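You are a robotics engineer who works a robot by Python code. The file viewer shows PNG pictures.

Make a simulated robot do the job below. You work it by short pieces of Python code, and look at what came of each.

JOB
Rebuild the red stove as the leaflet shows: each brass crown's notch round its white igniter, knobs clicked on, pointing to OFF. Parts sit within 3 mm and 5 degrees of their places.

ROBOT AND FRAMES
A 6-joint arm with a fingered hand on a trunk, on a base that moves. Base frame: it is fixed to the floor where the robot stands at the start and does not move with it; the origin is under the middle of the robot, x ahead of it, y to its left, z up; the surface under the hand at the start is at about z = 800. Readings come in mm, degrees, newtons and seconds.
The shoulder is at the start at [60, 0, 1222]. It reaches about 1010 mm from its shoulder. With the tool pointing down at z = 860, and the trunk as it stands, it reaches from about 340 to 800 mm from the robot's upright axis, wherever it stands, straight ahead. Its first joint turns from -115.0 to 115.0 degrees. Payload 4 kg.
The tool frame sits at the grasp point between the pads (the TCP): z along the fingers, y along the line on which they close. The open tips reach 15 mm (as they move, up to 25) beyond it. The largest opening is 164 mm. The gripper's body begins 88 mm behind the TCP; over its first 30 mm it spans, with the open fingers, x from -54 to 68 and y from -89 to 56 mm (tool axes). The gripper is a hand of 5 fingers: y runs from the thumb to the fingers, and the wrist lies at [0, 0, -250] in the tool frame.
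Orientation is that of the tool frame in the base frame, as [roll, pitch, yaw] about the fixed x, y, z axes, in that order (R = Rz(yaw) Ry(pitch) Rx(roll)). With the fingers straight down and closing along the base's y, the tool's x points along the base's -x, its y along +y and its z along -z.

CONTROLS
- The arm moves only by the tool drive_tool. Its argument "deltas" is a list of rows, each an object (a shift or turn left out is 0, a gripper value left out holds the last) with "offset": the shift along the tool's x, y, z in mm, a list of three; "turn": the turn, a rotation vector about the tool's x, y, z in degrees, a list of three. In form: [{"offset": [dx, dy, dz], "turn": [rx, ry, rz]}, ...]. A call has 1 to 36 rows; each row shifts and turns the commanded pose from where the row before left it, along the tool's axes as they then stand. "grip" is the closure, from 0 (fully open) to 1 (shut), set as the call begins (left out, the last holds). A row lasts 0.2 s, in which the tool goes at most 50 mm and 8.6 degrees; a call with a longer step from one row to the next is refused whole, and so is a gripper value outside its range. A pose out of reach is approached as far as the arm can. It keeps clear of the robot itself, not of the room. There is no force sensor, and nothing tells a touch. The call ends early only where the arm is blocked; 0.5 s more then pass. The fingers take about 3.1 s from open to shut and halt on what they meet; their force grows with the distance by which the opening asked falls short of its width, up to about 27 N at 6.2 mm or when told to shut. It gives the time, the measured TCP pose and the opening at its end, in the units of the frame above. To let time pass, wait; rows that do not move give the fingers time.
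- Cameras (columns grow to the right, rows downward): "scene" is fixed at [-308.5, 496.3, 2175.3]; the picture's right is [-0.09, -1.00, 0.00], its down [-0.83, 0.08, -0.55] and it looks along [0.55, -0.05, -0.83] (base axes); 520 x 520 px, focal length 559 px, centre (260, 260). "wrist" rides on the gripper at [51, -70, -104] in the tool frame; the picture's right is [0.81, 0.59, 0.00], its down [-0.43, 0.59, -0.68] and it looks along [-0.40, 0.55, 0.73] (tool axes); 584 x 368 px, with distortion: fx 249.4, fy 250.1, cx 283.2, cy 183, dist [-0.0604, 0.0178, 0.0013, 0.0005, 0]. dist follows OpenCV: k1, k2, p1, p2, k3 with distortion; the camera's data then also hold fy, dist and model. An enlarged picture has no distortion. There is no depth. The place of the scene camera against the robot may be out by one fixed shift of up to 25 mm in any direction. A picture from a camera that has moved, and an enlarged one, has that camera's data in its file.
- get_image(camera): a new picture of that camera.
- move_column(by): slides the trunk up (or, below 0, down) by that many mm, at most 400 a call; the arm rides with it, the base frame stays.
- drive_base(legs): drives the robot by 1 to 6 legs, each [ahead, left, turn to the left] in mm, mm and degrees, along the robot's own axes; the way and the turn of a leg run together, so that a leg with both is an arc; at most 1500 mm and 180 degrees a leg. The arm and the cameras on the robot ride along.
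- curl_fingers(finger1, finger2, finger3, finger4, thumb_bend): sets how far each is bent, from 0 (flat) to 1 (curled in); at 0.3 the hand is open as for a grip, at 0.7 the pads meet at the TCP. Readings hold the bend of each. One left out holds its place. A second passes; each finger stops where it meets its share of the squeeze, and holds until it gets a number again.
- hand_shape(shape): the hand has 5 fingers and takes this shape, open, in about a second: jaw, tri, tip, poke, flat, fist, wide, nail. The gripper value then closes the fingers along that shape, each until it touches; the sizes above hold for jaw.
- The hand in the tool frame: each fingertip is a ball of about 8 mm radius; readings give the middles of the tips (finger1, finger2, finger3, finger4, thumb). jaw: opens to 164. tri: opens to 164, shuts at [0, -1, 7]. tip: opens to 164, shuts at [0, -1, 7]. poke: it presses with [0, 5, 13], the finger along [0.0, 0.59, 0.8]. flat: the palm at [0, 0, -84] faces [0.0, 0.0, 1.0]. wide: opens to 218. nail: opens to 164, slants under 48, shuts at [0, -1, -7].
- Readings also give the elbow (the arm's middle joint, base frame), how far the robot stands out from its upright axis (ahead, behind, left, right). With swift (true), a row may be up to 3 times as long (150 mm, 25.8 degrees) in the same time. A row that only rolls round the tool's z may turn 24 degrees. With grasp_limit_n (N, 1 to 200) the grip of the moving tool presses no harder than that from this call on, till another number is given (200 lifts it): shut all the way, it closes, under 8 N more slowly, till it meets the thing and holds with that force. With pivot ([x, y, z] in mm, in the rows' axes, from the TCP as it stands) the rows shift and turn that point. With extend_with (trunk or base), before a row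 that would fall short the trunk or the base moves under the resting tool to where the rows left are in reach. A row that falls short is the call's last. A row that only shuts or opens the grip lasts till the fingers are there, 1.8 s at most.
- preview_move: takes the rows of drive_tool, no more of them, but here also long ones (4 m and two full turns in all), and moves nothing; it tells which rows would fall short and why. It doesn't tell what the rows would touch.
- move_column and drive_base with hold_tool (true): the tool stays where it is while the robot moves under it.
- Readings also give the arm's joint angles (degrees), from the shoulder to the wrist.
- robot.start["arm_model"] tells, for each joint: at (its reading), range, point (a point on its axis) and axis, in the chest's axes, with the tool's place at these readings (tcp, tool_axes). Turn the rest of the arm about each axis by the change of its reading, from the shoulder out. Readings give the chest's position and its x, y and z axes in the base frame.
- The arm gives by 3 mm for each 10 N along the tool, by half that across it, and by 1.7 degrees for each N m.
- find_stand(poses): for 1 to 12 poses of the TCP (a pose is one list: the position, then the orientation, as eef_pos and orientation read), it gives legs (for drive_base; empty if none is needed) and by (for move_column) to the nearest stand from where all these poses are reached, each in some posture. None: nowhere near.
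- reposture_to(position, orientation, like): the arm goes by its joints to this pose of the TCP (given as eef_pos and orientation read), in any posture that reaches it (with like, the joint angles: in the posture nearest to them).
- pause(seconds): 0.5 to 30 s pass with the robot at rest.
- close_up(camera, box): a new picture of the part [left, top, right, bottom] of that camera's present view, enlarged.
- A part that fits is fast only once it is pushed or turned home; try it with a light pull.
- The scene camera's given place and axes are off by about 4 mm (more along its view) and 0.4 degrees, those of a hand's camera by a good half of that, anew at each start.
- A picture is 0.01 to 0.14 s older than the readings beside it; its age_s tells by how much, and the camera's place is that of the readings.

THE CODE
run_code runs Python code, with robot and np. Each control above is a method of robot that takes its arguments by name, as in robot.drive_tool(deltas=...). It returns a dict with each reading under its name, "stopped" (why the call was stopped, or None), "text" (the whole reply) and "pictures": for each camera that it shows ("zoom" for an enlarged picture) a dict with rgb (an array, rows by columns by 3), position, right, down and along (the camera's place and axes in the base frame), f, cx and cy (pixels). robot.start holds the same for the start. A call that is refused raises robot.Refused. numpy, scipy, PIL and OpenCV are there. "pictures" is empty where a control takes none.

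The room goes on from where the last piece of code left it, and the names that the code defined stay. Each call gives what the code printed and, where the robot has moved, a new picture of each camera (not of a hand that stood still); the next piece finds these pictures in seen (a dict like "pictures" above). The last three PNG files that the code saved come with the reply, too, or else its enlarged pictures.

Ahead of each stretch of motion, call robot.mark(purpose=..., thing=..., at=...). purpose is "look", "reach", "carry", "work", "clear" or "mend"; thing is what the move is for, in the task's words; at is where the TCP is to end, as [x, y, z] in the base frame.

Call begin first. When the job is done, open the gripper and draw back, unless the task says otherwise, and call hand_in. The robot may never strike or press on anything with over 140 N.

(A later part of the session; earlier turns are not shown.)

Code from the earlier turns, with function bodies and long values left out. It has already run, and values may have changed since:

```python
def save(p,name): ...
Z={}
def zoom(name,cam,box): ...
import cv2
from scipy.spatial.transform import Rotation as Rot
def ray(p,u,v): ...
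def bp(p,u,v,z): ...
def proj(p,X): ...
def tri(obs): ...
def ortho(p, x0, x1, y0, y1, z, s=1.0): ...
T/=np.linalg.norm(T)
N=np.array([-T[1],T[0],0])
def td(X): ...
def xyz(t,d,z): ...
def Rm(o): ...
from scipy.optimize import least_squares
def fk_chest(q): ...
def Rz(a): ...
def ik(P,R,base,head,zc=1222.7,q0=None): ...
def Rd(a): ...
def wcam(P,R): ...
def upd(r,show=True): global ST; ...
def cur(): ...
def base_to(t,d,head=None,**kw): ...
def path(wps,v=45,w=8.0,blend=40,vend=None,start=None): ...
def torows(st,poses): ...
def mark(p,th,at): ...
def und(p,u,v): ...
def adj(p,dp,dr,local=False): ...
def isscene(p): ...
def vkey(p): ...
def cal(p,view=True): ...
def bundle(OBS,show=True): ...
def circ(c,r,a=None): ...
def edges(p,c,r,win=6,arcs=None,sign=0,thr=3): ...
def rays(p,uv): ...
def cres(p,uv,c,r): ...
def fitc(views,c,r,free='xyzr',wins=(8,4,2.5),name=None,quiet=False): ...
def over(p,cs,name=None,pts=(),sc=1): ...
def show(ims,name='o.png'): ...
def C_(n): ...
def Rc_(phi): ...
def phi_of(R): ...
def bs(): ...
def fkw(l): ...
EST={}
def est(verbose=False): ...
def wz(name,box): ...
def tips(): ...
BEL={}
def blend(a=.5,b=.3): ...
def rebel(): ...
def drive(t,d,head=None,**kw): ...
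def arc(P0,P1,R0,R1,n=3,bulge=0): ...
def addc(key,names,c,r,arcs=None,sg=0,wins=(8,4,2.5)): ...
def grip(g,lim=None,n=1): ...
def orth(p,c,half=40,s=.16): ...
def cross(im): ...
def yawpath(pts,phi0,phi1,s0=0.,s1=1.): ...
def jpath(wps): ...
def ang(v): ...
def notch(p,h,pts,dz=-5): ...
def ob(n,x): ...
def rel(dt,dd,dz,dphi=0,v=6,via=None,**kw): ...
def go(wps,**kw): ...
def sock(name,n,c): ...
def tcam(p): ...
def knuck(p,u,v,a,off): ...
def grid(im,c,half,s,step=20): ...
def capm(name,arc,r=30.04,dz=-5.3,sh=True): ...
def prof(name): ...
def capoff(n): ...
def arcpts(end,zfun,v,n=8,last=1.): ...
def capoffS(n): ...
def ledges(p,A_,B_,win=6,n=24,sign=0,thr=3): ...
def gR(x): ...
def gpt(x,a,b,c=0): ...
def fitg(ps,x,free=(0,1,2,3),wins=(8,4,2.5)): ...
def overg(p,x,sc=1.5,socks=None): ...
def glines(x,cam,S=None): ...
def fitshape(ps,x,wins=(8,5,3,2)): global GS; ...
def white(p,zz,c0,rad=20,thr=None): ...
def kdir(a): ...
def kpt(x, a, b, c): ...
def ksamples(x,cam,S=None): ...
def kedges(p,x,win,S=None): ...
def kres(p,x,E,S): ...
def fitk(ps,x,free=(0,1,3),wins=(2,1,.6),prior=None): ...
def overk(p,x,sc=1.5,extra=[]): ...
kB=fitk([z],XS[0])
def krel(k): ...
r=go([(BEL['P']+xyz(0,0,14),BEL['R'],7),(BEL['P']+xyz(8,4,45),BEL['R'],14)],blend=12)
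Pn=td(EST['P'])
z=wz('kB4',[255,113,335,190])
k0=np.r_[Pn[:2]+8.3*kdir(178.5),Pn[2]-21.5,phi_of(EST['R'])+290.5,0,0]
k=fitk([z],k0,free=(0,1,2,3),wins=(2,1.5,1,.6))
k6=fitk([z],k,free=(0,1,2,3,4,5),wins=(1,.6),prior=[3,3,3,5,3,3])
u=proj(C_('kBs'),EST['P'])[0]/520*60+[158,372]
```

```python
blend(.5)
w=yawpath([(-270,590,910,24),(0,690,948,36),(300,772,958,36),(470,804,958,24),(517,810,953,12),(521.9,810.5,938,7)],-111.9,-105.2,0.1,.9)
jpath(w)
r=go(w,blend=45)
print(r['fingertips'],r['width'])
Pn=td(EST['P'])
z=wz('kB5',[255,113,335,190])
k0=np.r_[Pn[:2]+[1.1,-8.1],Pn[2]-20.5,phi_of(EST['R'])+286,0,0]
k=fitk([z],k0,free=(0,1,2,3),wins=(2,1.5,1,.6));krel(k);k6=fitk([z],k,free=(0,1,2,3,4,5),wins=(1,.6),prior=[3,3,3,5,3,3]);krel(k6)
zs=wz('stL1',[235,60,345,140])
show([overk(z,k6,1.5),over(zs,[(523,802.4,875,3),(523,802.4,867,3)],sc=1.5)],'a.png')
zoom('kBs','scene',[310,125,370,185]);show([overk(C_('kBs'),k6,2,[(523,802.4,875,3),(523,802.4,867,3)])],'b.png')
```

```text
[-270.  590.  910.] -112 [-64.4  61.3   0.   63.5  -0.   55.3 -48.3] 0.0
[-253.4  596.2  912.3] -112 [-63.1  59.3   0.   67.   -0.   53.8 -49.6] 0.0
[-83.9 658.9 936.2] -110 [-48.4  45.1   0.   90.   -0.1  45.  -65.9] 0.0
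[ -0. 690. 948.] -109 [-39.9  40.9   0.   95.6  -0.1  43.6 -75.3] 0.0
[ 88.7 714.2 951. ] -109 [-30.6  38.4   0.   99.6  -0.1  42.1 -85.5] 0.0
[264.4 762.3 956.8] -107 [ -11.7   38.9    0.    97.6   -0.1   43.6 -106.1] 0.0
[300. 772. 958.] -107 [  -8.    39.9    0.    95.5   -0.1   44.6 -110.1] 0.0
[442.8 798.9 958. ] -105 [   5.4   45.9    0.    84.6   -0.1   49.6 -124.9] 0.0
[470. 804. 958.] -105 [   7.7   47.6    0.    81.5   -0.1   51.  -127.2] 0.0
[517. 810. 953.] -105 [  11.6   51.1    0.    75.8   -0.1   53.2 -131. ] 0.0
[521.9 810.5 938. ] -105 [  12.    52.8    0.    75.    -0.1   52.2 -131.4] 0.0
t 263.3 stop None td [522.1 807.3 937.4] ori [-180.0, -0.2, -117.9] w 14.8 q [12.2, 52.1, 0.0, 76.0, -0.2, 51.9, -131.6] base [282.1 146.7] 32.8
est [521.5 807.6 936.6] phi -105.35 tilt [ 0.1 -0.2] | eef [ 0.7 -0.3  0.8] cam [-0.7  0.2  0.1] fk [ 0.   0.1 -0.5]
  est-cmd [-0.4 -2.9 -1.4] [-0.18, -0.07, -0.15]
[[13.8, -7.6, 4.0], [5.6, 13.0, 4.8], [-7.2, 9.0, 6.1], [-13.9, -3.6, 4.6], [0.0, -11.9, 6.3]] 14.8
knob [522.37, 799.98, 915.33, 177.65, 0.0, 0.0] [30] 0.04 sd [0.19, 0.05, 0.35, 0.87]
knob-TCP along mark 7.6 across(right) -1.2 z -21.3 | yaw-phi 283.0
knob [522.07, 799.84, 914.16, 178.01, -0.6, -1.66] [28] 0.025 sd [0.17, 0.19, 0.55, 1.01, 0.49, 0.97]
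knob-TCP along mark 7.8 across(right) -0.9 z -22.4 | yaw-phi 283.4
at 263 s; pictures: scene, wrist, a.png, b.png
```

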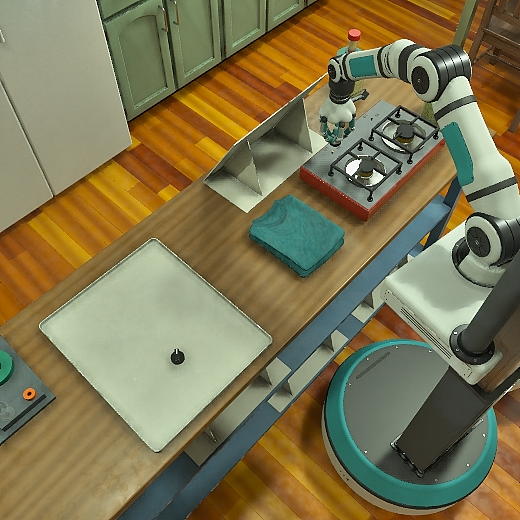

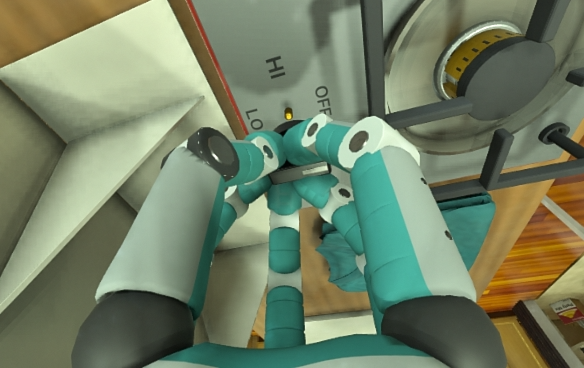

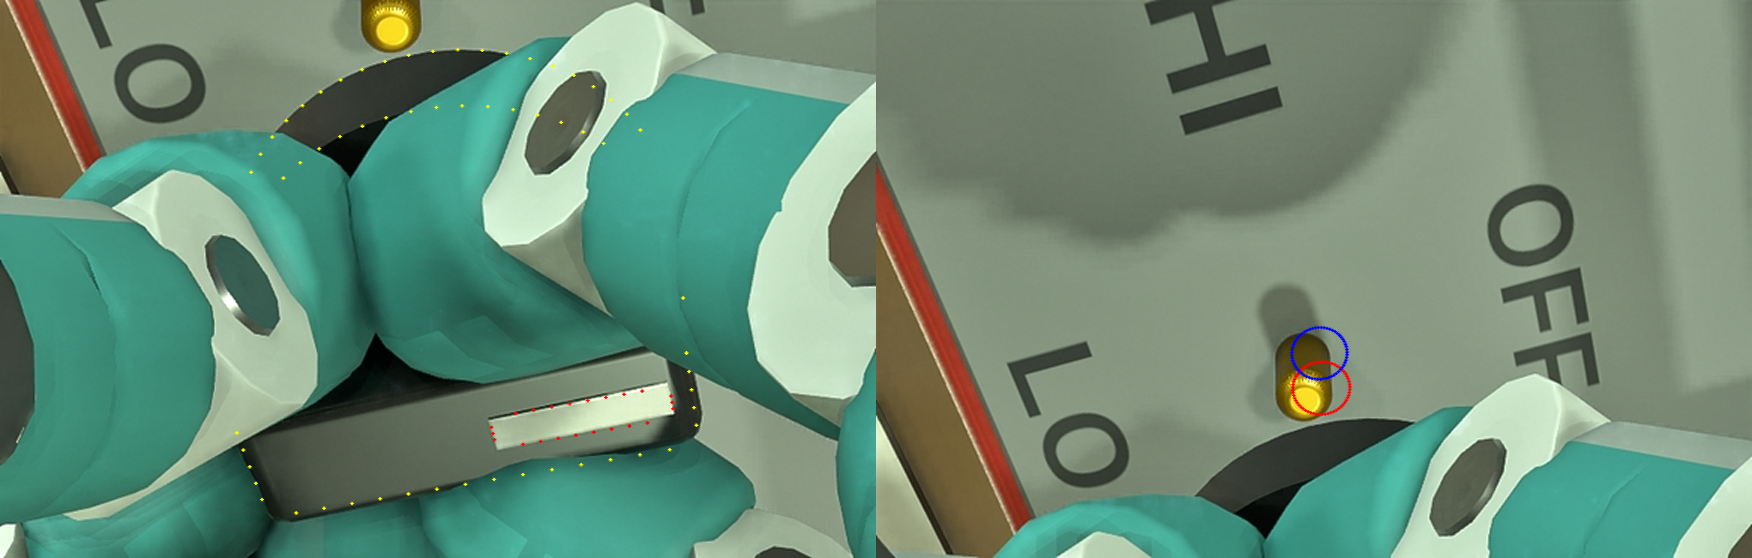

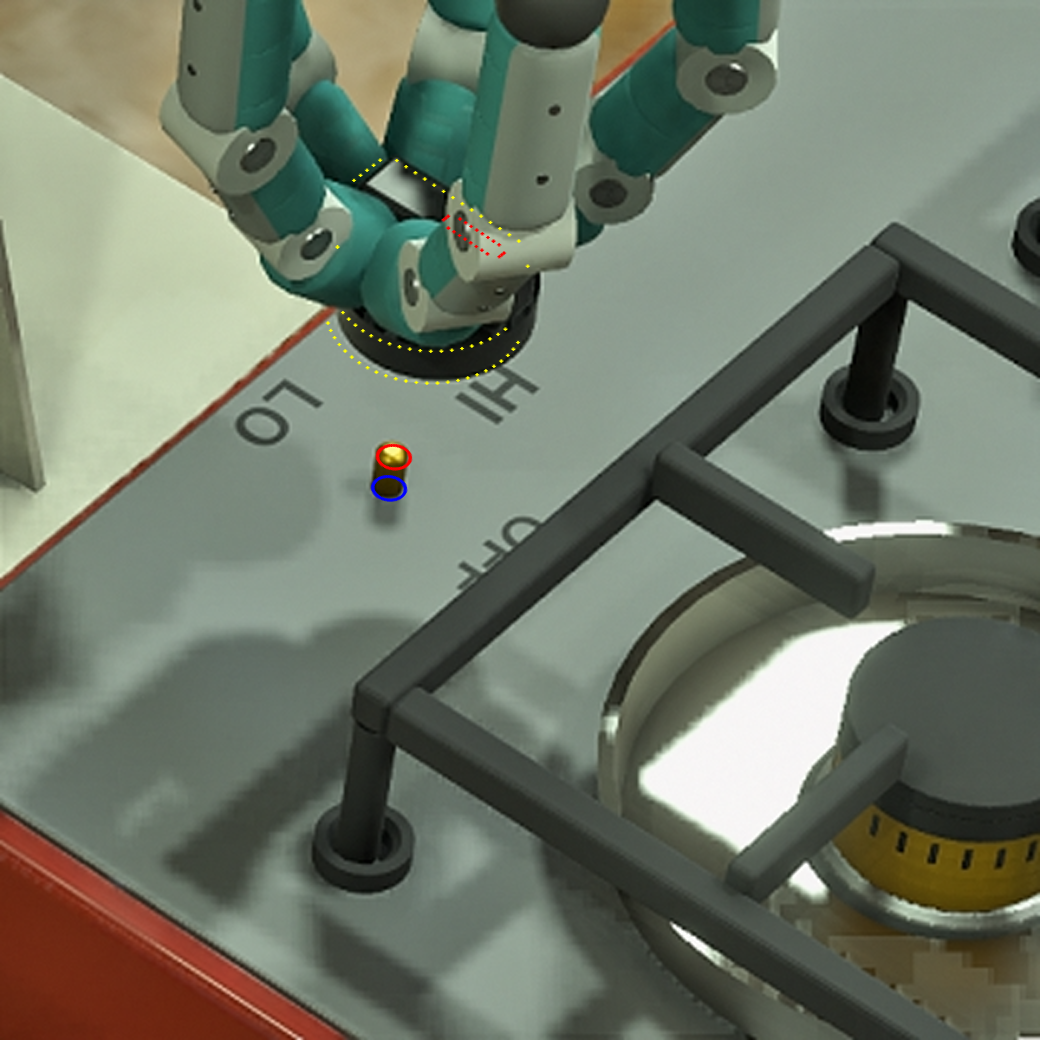

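```python
zs2=wz('stL2',[268,96,312,132]);zoom('stL3','scene',[322,130,348,160]);cs=C_('stL3')
def stemfit(p,c,zb=866.7,H=9,r=3,show_=True):
    """brass silhouette -> base centre on plane zb"""
    im=p['rgb'].astype(float);m=((im[...,0]-im[...,2])/(im.sum(2)+10)>.12)&(im[...,1]>.55*im[...,0])
    n,lab,st,ce=cv2.connectedComponentsWithStats(cv2.morphologyEx(m.astype(np.uint8),cv2.MORPH_CLOSE,np.ones((3,3))))
    uv=proj(p,xyz(c[0],c[1],zb+4))[0];i=1+np.argmin([np.linalg.norm(ce[j]-uv)+(1e4 if st[j,4]<60 else 0) for j in range(1,n)])
    v,u=np.nonzero(lab==i);Q=np.c_[u,v].astype(float);an=np.radians(np.arange(0,360,10.));D=np.c_[np.cos(an),np.sin(an)];sup=(Q@D.T).max(0)+.4
    def sil(y): return np.vstack([proj(p,circ(xyz(y[0],y[1],zb+h),rr,an)) for h,rr in[(0,y[3]),(y[2]-1.5,y[3]),(y[2],y[3]-1.2)]])
    s=least_squares(lambda y:(sil(y)@D.T).max(0)-sup,[c[0],c[1],H+1,r],loss='soft_l1');print('stem',s.x.round(2).tolist(),np.abs(s.fun).mean().round(2));return s.x
sw=stemfit(zs2,(523,804));ss=stemfit(cs,(523,802.4))
show([over(zs2,[(sw[0],sw[1],866.7,sw[3]),(sw[0],sw[1],866.7+sw[2],sw[3]-1.2)],sc=1.5),over(cs,[(ss[0],ss[1],866.7,ss[3]),(ss[0],ss[1],866.7+ss[2],ss[3]-1.2)],sc=1.2)],'a.png')
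def shifted(p,dv): q=dict(p);q['position']=np.array(p['position'])+dv;q.pop('_g',None);return q
dS=xyz(sw[0]-ss[0],sw[1]-ss[1],0);cs2=shifted(cs,dS)
kk=fitk([z,cs2],k,free=(0,1,2,3),wins=(2.5,1.5,1,.6));krel(kk)
kk6=fitk([z,cs2],kk,free=(0,1,2,3,4,5),wins=(1,.6),prior=[3,3,3,5,3,3]);krel(kk6)
show([overk(z,kk6,1.5),overk(cs2,kk6,1.5)],'b.png')
```

```text
stem [522.67, 804.34, 9.97, 2.98] 0.14
stem [523.31, 802.97, 10.09, 2.91] 0.19
knob [522.15, 799.9, 914.82, 174.97, 0.0, 0.0] [29, 37] 0.077 sd [0.03, 0.04, 0.04, 0.73]
knob-TCP along mark 7.6 across(right) -1.4 z -21.8 | yaw-phi 280.3
knob [522.38, 799.58, 914.85, 178.37, -1.12, -1.0] [30, 38] 0.048 sd [0.07, 0.07, 0.04, 0.77, 0.22, 0.31]
knob-TCP along mark 8.0 across(right) -1.1 z -21.7 | yaw-phi 283.7
at 263 s; pictures: a.png, b.png
```

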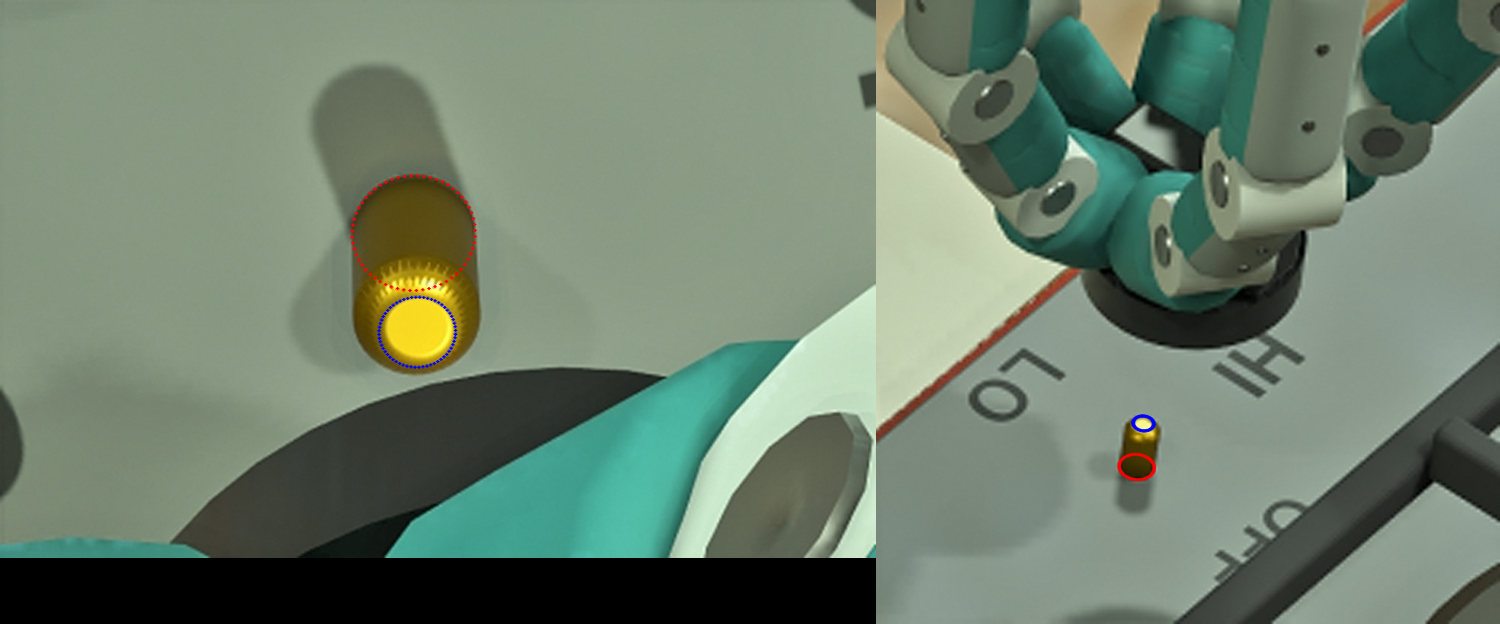

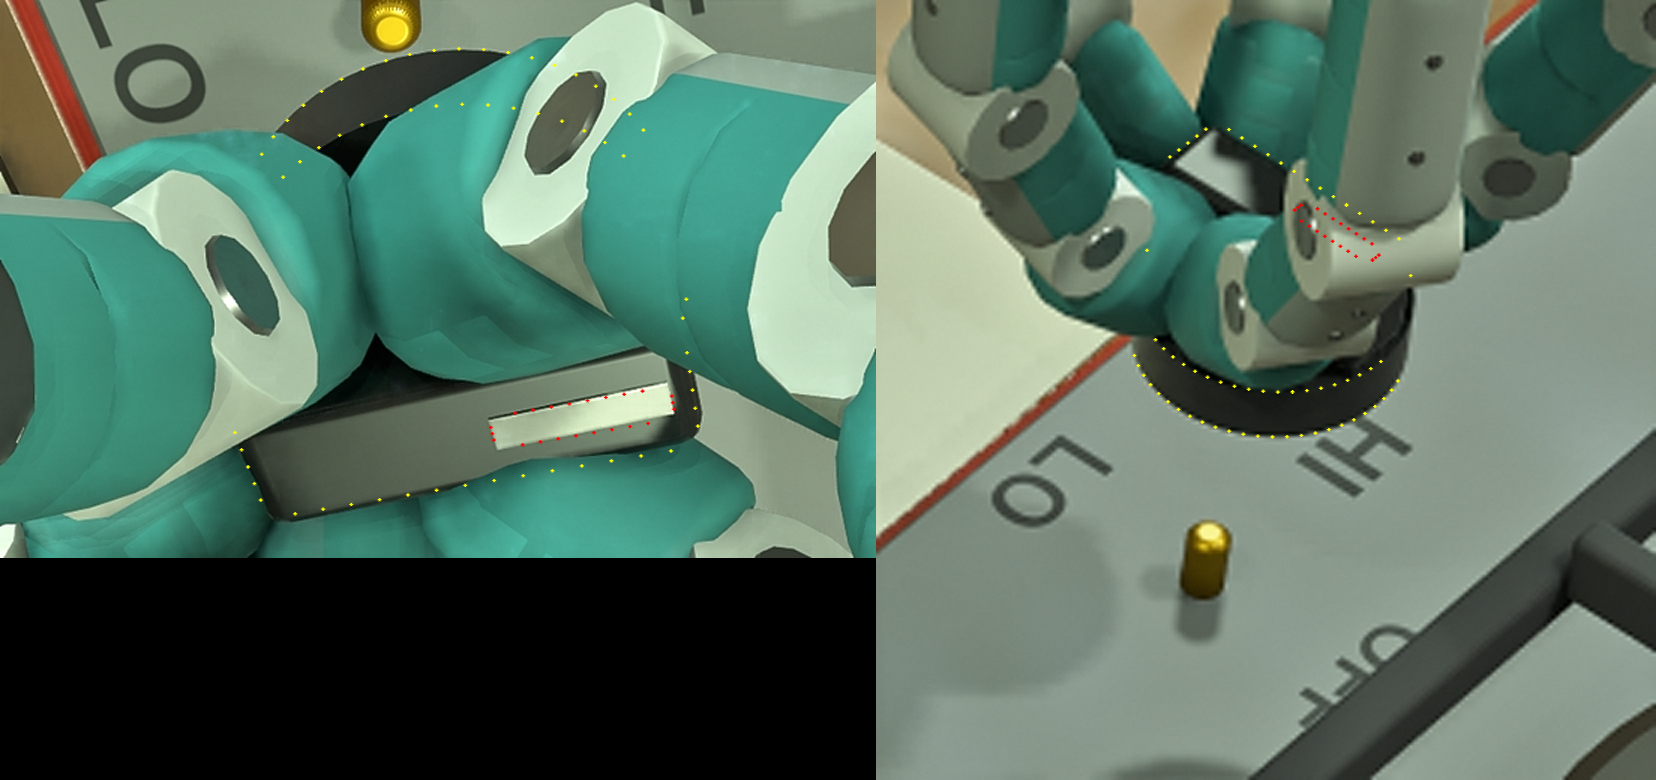

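```python
zl0=wz('lb0',[240,40,345,135])
r=rel(0,4.6,-34.6,dphi=2.8,v=8,via=-12)
print(r['fingertips'],r['width'])
Pn=td(EST['P'])
z=wz('kB6',[255,113,335,190]);zl=wz('lb1',[225,40,365,150])
k0=np.r_[Pn[:2]+[1.2,-7.9],Pn[2]-21.7,phi_of(EST['R'])+283.5,-1,-1]
k=fitk([z],k0,free=(0,1,2,3),wins=(2,1.5,1,.6));krel(k)
zoom('stL4','scene',[320,135,346,165]);cs2=shifted(C_('stL4'),dS)
show([overk(z,k,1.5),zl['rgb']],'a.png');show([overk(cs2,k,2,[(sw[0],sw[1],866.7,3)])],'b.png')
```

```text
t 265.0 stop None td [523.6 811.5 903.5] ori [179.9, -0.1, -114.8] w 14.9 q [12.1, 56.2, 0.0, 74.0, 0.1, 49.9, -134.7] base [282.1 146.7] 32.8
est [521.8 811.7 902.3] phi -102.32 tilt [-0.1 -0.1] | eef [ 1.8 -0.2  1.2] cam [-0.3 -0.4  0.1] fk [-0.8  0.3 -0.7]
  est-cmd [-0.1 -3.4 -1.1] [-0.14, 0.1, 0.08]
[[13.8, -7.6, 4.0], [5.6, 13.0, 4.8], [-7.2, 9.0, 6.1], [-13.9, -3.6, 4.6], [0.0, -11.9, 6.3]] 14.9
knob [522.97, 803.6, 880.24, 179.9, -1.0, -1.0] [18] 0.125 sd [0.32, 0.1, 0.51, 1.3]
knob-TCP along mark 8.1 across(right) -1.2 z -22.1 | yaw-phi 282.2
at 265 s; pictures: scene, wrist, a.png, b.png
```

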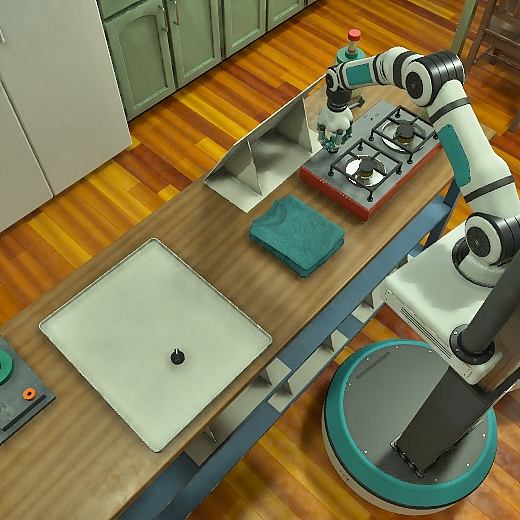

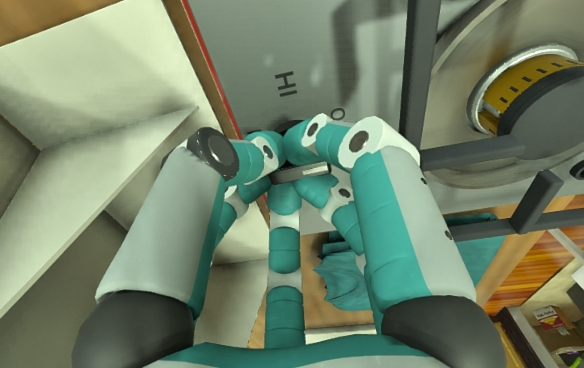

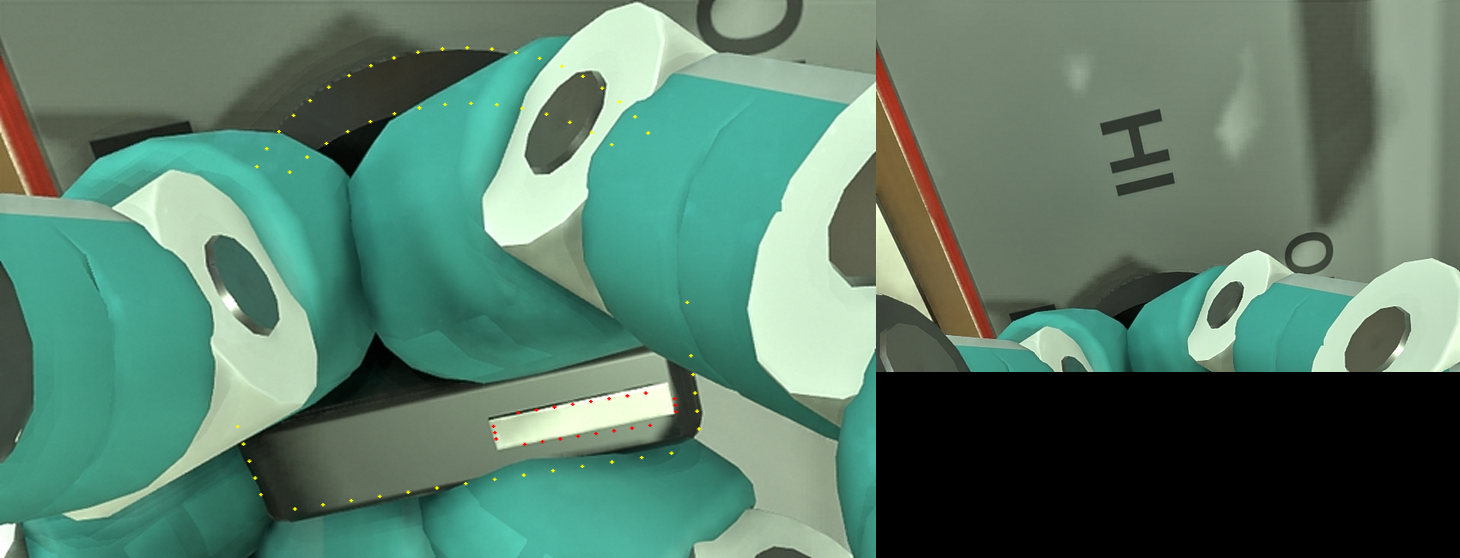

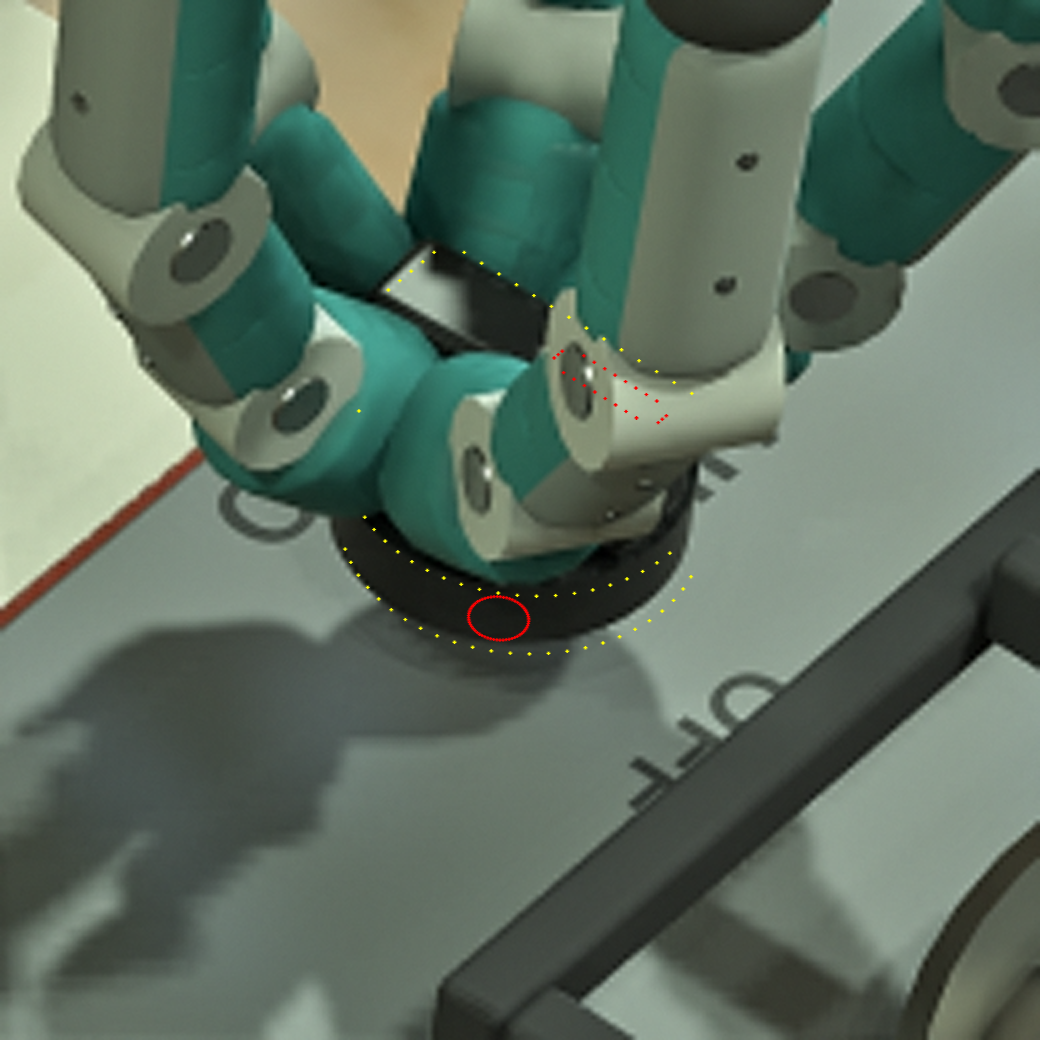

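```python
def carry_k(k,p0,p1):
    """knob fixed in the hand: pose k seen from picture p0 -> pose at picture p1"""
    A=p1['R']@p0['R'].T;P=p1['P']+A@(xyz(*k[:3])-p0['P']);Rk=A@gR(k)
    y=ang(Rk@N);rv=Rot.from_matrix(Rk@Rz(y).T).as_rotvec(degrees=True);return np.r_[P@T,P@N,P[2],y%360,rv@T,rv@N]
def lab(p,c,half=9,zb=866.7):
    im=orth(p,(c[0],c[1],zb),half,.1).astype(float).mean(2);bg=cv2.morphologyEx(im,cv2.MORPH_CLOSE,np.ones((31,31)));w=np.clip((1-im/bg-.15)/.3,0,1)
    v,u=np.indices(w.shape);return np.array([c[0]-half+.1*(w*u).sum()/w.sum(),c[1]+half-.1*(w*v).sum()/w.sum()]),w
kc=carry_k(kk6,Z['kB5'],Z['kB6']);print('carried',kc.round(2))
hi=np.array([sw[0]+29,sw[1]+.4])
a0,w0=lab(zl0,hi,11);a1,w1=lab(zl,hi,11);print('HI',a0,a1,(a1-a0).round(2),'HI-stem',a0-sw[:2])
ks=fitk([cs2],kc,free=(0,1),wins=(2.5,1.5,1,.6))
print('wrist: stem-knob',(sw[:2]+a1-a0-kc[:2]).round(2),' scene: stem-knob',(sw[:2]-ks[:2]).round(2))
show([np.dstack([w0*255]*3).astype('uint8'),np.dstack([w1*255]*3).astype('uint8'),overk(cs2,ks,1)],'a.png')
```

```text
carried [523.1 803.8 880.5 132.9  -1.4  -0.4]
HI [555.2 804.7] [555.8 803.7] [ 0.6 -0.9] HI-stem [32.6  0.3]
knob [522.85, 805.14, 880.55, 132.93, -1.35, -0.39] [39] 0.066 sd [0.05, 0.04]
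wrist: stem-knob [ 0.1 -0.4]  scene: stem-knob [-0.2 -0.8]
at 265 s; pictures: a.png
```

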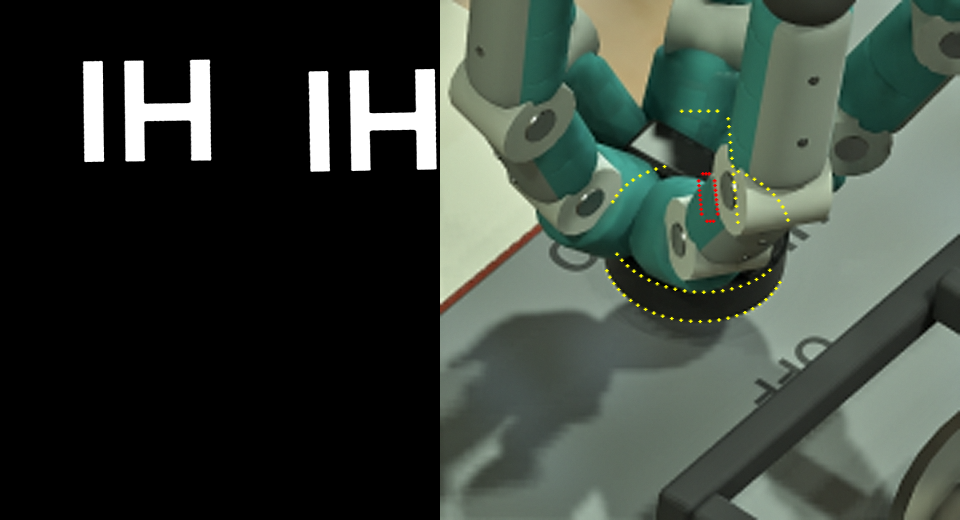

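```python
def carry_k(k,p0,p1):
    A=p1['R']@p0['R'].T;P=p1['P']+A@(xyz(*k[:3])-p0['P']);Rk=A@gR(k);v=Rk@N
    y=np.degrees(np.arctan2(-(v@T),v@N));rv=Rot.from_matrix(Rk@Rz(y).T).as_rotvec(degrees=True);return np.r_[P@T,P@N,P[2],y%360,rv@T,rv@N]
print(carry_k(kk6,Z['kB5'],Z['kB6']))
mark('work','first knob',xyz(521.8,811.5,887))
r=rel(0,-.5,-9.5,v=2.5)
print(r['fingertips'],r['width'])
def kcheck(n,box=[320,135,346,165]):
    z=wz(n,[255,113,335,190]);kc=carry_k(KH,Z[KHP],Z[n]);print('carried',kc.round(2))
    zoom(n+'s','scene',box);cs2=shifted(C_(n+'s'),dS)
    kz=kc.copy();kz[:2]=sw[:2];ks=fitk([cs2],kz,free=(2,),wins=(4,2.5,1.5,1,.6));ks2=fitk([cs2],kc,free=(0,1),wins=(2.5,1.5,1,.6))
    show([overk(z,kc,1.5),overk(cs2,ks,1.5)],'a.png');return kc,ks
KH=kk6;KHP='kB5'
kc,ks=kcheck('kB7')
```

```text
[523.1 803.8 880.5 181.4  -1.   -0.9]
t 266.7 stop None td [523.  813.6 894.5] ori [179.8, -0.2, -114.7] w 14.8 q [12.2, 57.2, 0.0, 73.6, 0.1, 49.4, -134.9] base [282.1 146.7] 32.8
est [522.3 812.1 893.7] phi -102.21 tilt [-0.1 -0.3] | eef [0.7 1.4 0.8] cam [-0.2 -0.5  0.8] fk [-0.3 -0.5 -0.8]
  est-cmd [ 0.4 -2.5 -0.2] [-0.25, 0.15, 0.19]
[[13.8, -7.6, 4.0], [5.6, 13.0, 4.8], [-7.2, 9.0, 6.1], [-13.9, -3.6, 4.6], [0.0, -11.9, 6.3]] 14.8
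carried [523.6 804.1 871.9 181.5  -1.1  -0.8]
knob [522.67, 804.34, 871.86, 181.5, -1.15, -0.83] [35] 0.105 sd [0.05]
knob [522.68, 804.2, 871.94, 181.5, -1.15, -0.83] [37] 0.058 sd [0.04, 0.04]
at 267 s; pictures: scene, wrist, a.png
```

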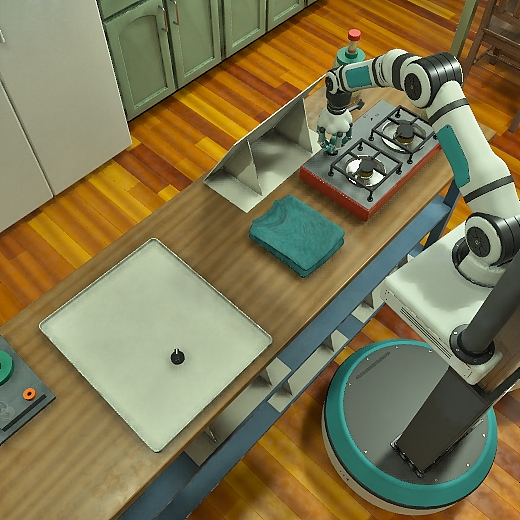

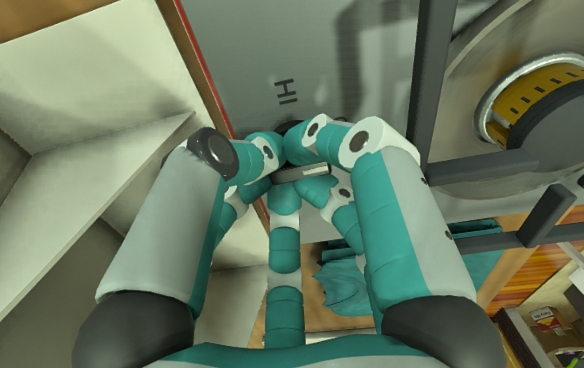

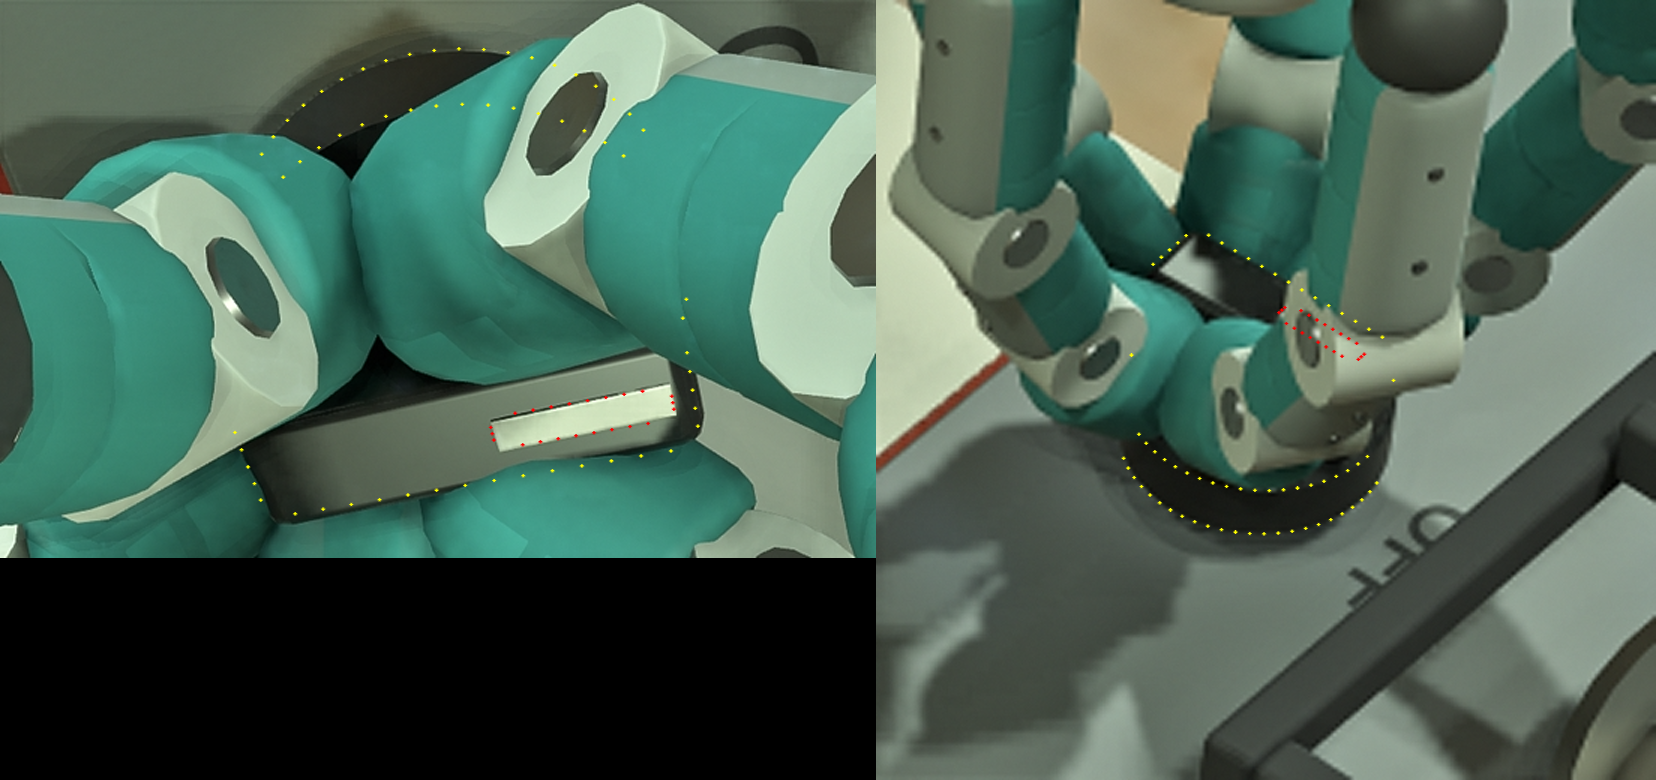

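```python
r=rel(0,0,-10,v=2.5,hold=1)
print(r['fingertips'],r['width'])
kc,ks=kcheck('kB8')
```

```text
t 268.4 stop None td [522.7 811.1 891.8] ori [179.8, -0.3, -114.7] w 15.5 q [12.2, 58.0, 0.0, 72.8, 0.2, 49.5, -135.0] base [282.1 146.7] 32.8
est [522.4 810.8 890.3] phi -102.21 tilt [-0.2 -0.3] | eef [0.3 0.3 1.5] cam [-0.6 -0.1 -0.1] fk [ 0.1 -0.1 -0.7]
  est-cmd [ 0.5 -3.8  6.4] [-0.26, 0.17, 0.19]
[[13.8, -7.6, 4.0], [5.6, 13.0, 4.8], [-6.3, 9.3, 6.1], [-12.8, -4.1, 5.0], [0.1, -12.4, 5.5]] 15.5
carried [523.6 802.8 868.6 181.5  -1.2  -0.8]
knob [522.67, 804.34, 868.44, 181.5, -1.16, -0.81] [35] 0.22 sd [0.06]
knob [522.85, 804.14, 868.56, 181.5, -1.16, -0.81] [32] 0.081 sd [0.05, 0.04]
at 268 s; pictures: scene, wrist, a.png
```

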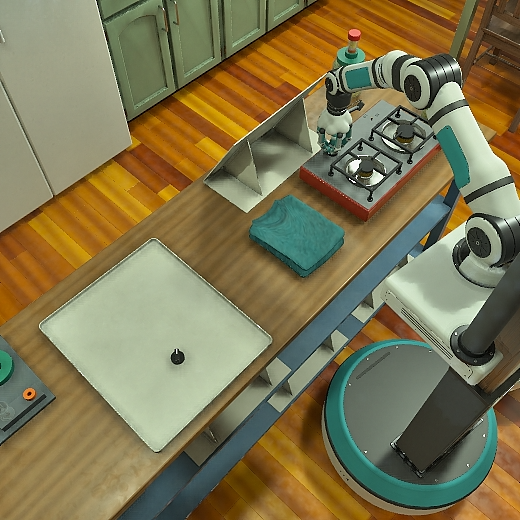

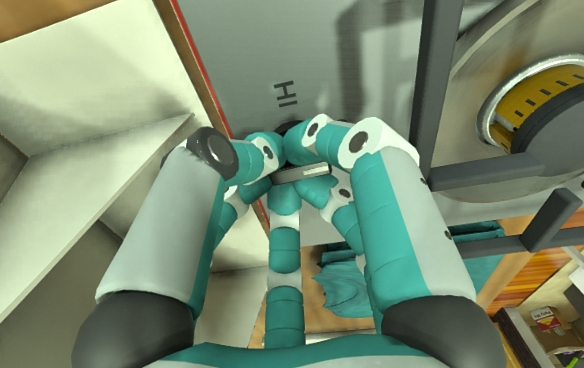

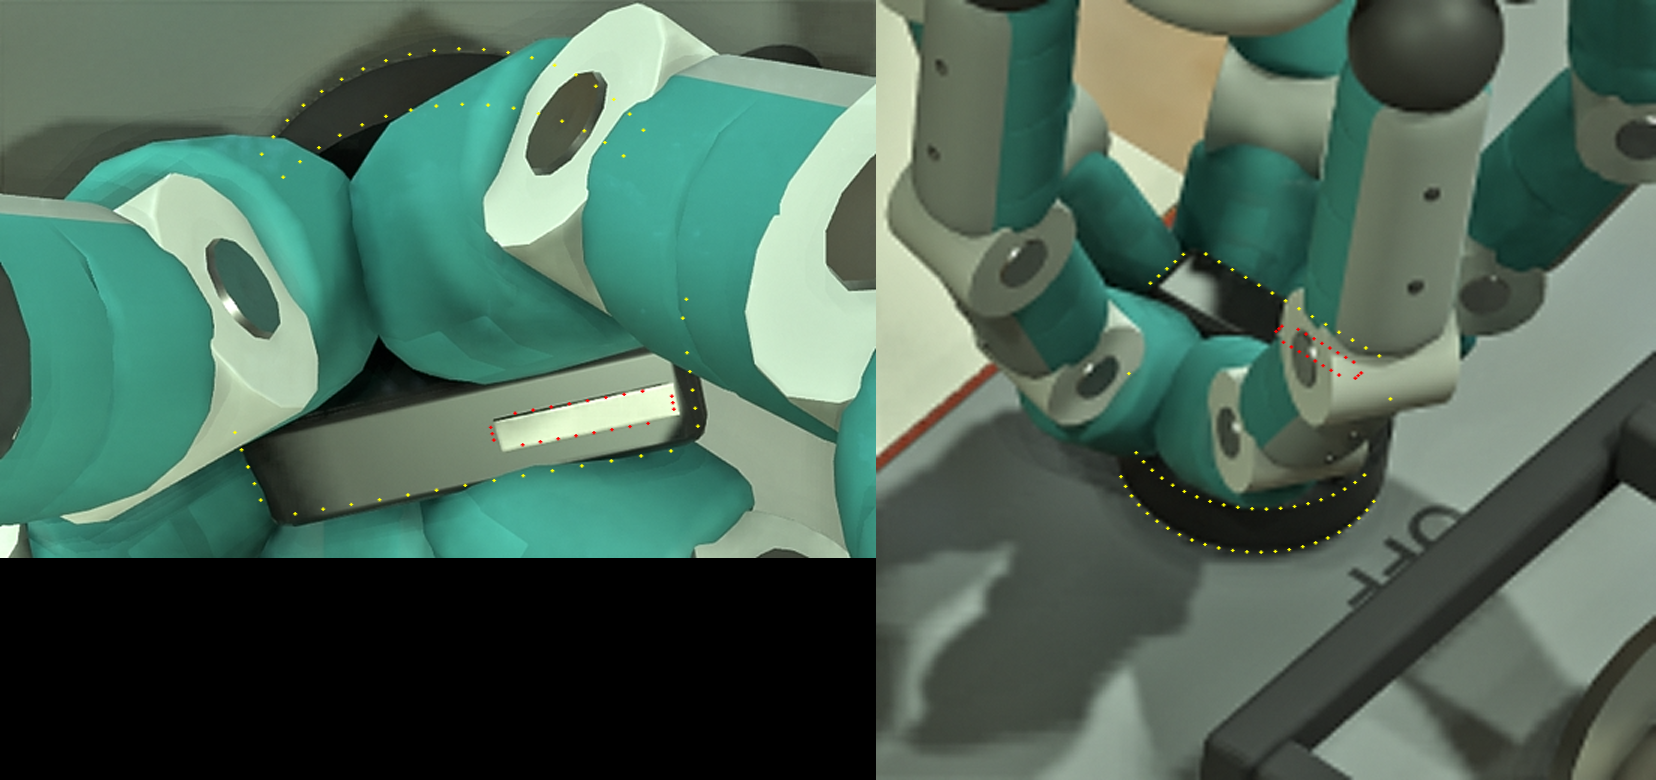

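```python
r=rel(0,0,-4.5,v=2.5,hold=1)
print(r['fingertips'],r['width'])
kc,ks=kcheck('kB9')
```

```text
t 269.4 stop None td [522.9 811.6 891.4] ori [179.8, 0.1, -114.8] w 15.2 q [12.3, 58.0, 0.0, 72.9, 0.4, 49.1, -135.0] base [282.1 146.7] 32.8
est [522.6 811.5 890.2] phi -102.37 tilt [-0.3  0.1] | eef [0.2 0.1 1.2] cam [-0.1  0.9 -1. ] fk [-0.1 -0.5 -0.1]
  est-cmd [ 0.7 -3.1 10.8] [0.11, 0.25, 0.03]
[[11.6, -8.8, 3.4], [4.2, 12.9, 3.2], [-6.1, 8.3, 5.5], [-12.8, -4.1, 5.0], [0.0, -10.1, 4.6]] 15.2
carried [523.8 803.7 868.4 181.3  -0.8  -0.7]
knob [522.67, 804.34, 868.59, 181.34, -0.79, -0.72] [30] 0.138 sd [0.06]
knob [523.03, 804.36, 868.38, 181.34, -0.79, -0.72] [27] 0.077 sd [0.05, 0.05]
at 269 s; pictures: scene, wrist, a.png
```

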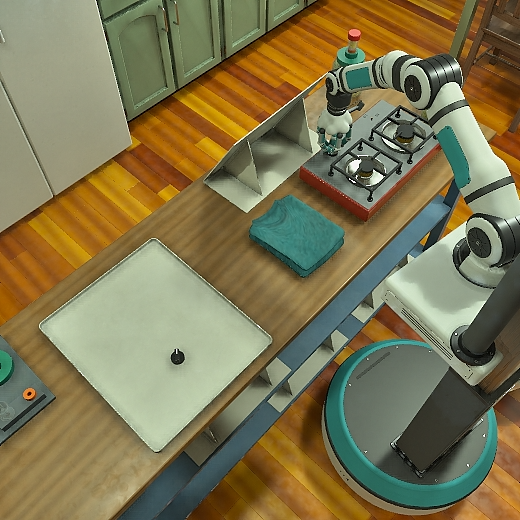

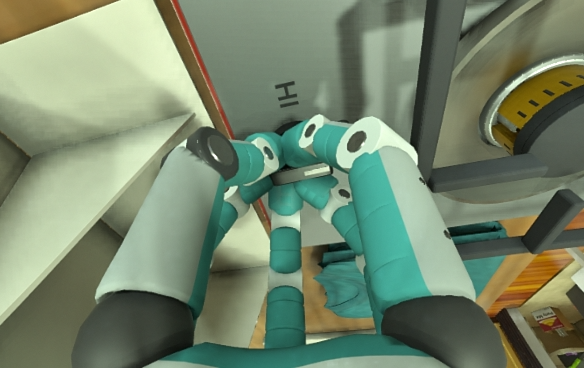

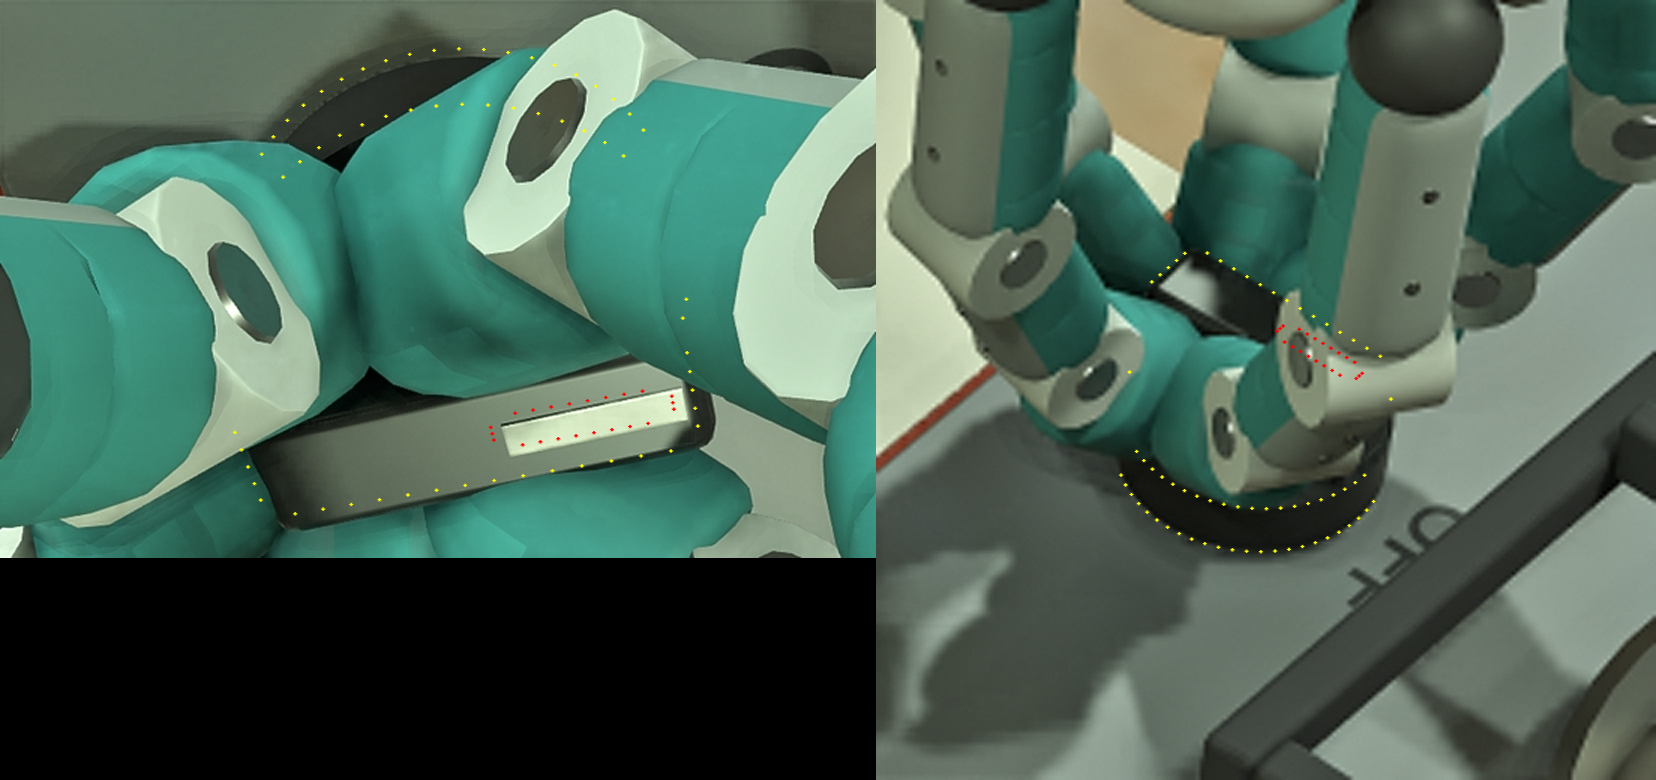

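```python
r=rel(0,0,13.3,v=4,hold=1)
print(r['fingertips'],r['width'])
kc,ks=kcheck('kB10')
```

```text
t 270.9 stop None td [522.9 812.7 893. ] ori [179.8, -0.1, -114.7] w 15.5 q [12.2, 57.2, 0.0, 73.6, 0.1, 49.2, -134.9] base [282.  146.8] 32.8
est [522.6 811.7 892.8] phi -102.22 tilt [-0.2 -0.1] | eef [0.3 1.  0.2] cam [-1.5 -0.4 -1.1] fk [ 0.6 -0.3  0.4]
  est-cmd [ 0.7 -2.9  0.1] [-0.09, 0.16, 0.18]
[[11.6, -8.8, 3.4], [4.4, 13.2, 4.5], [-6.6, 10.2, 5.9], [-12.8, -3.3, 4.7], [0.0, -10.1, 4.6]] 15.5
carried [523.8 803.7 871.  181.5  -1.   -0.8]
knob [522.67, 804.34, 871.41, 181.49, -0.98, -0.82] [28] 0.084 sd [0.05]
knob [523.28, 804.41, 871.01, 181.49, -0.98, -0.82] [27] 0.075 sd [0.05, 0.06]
at 271 s; pictures: scene, wrist, a.png
```

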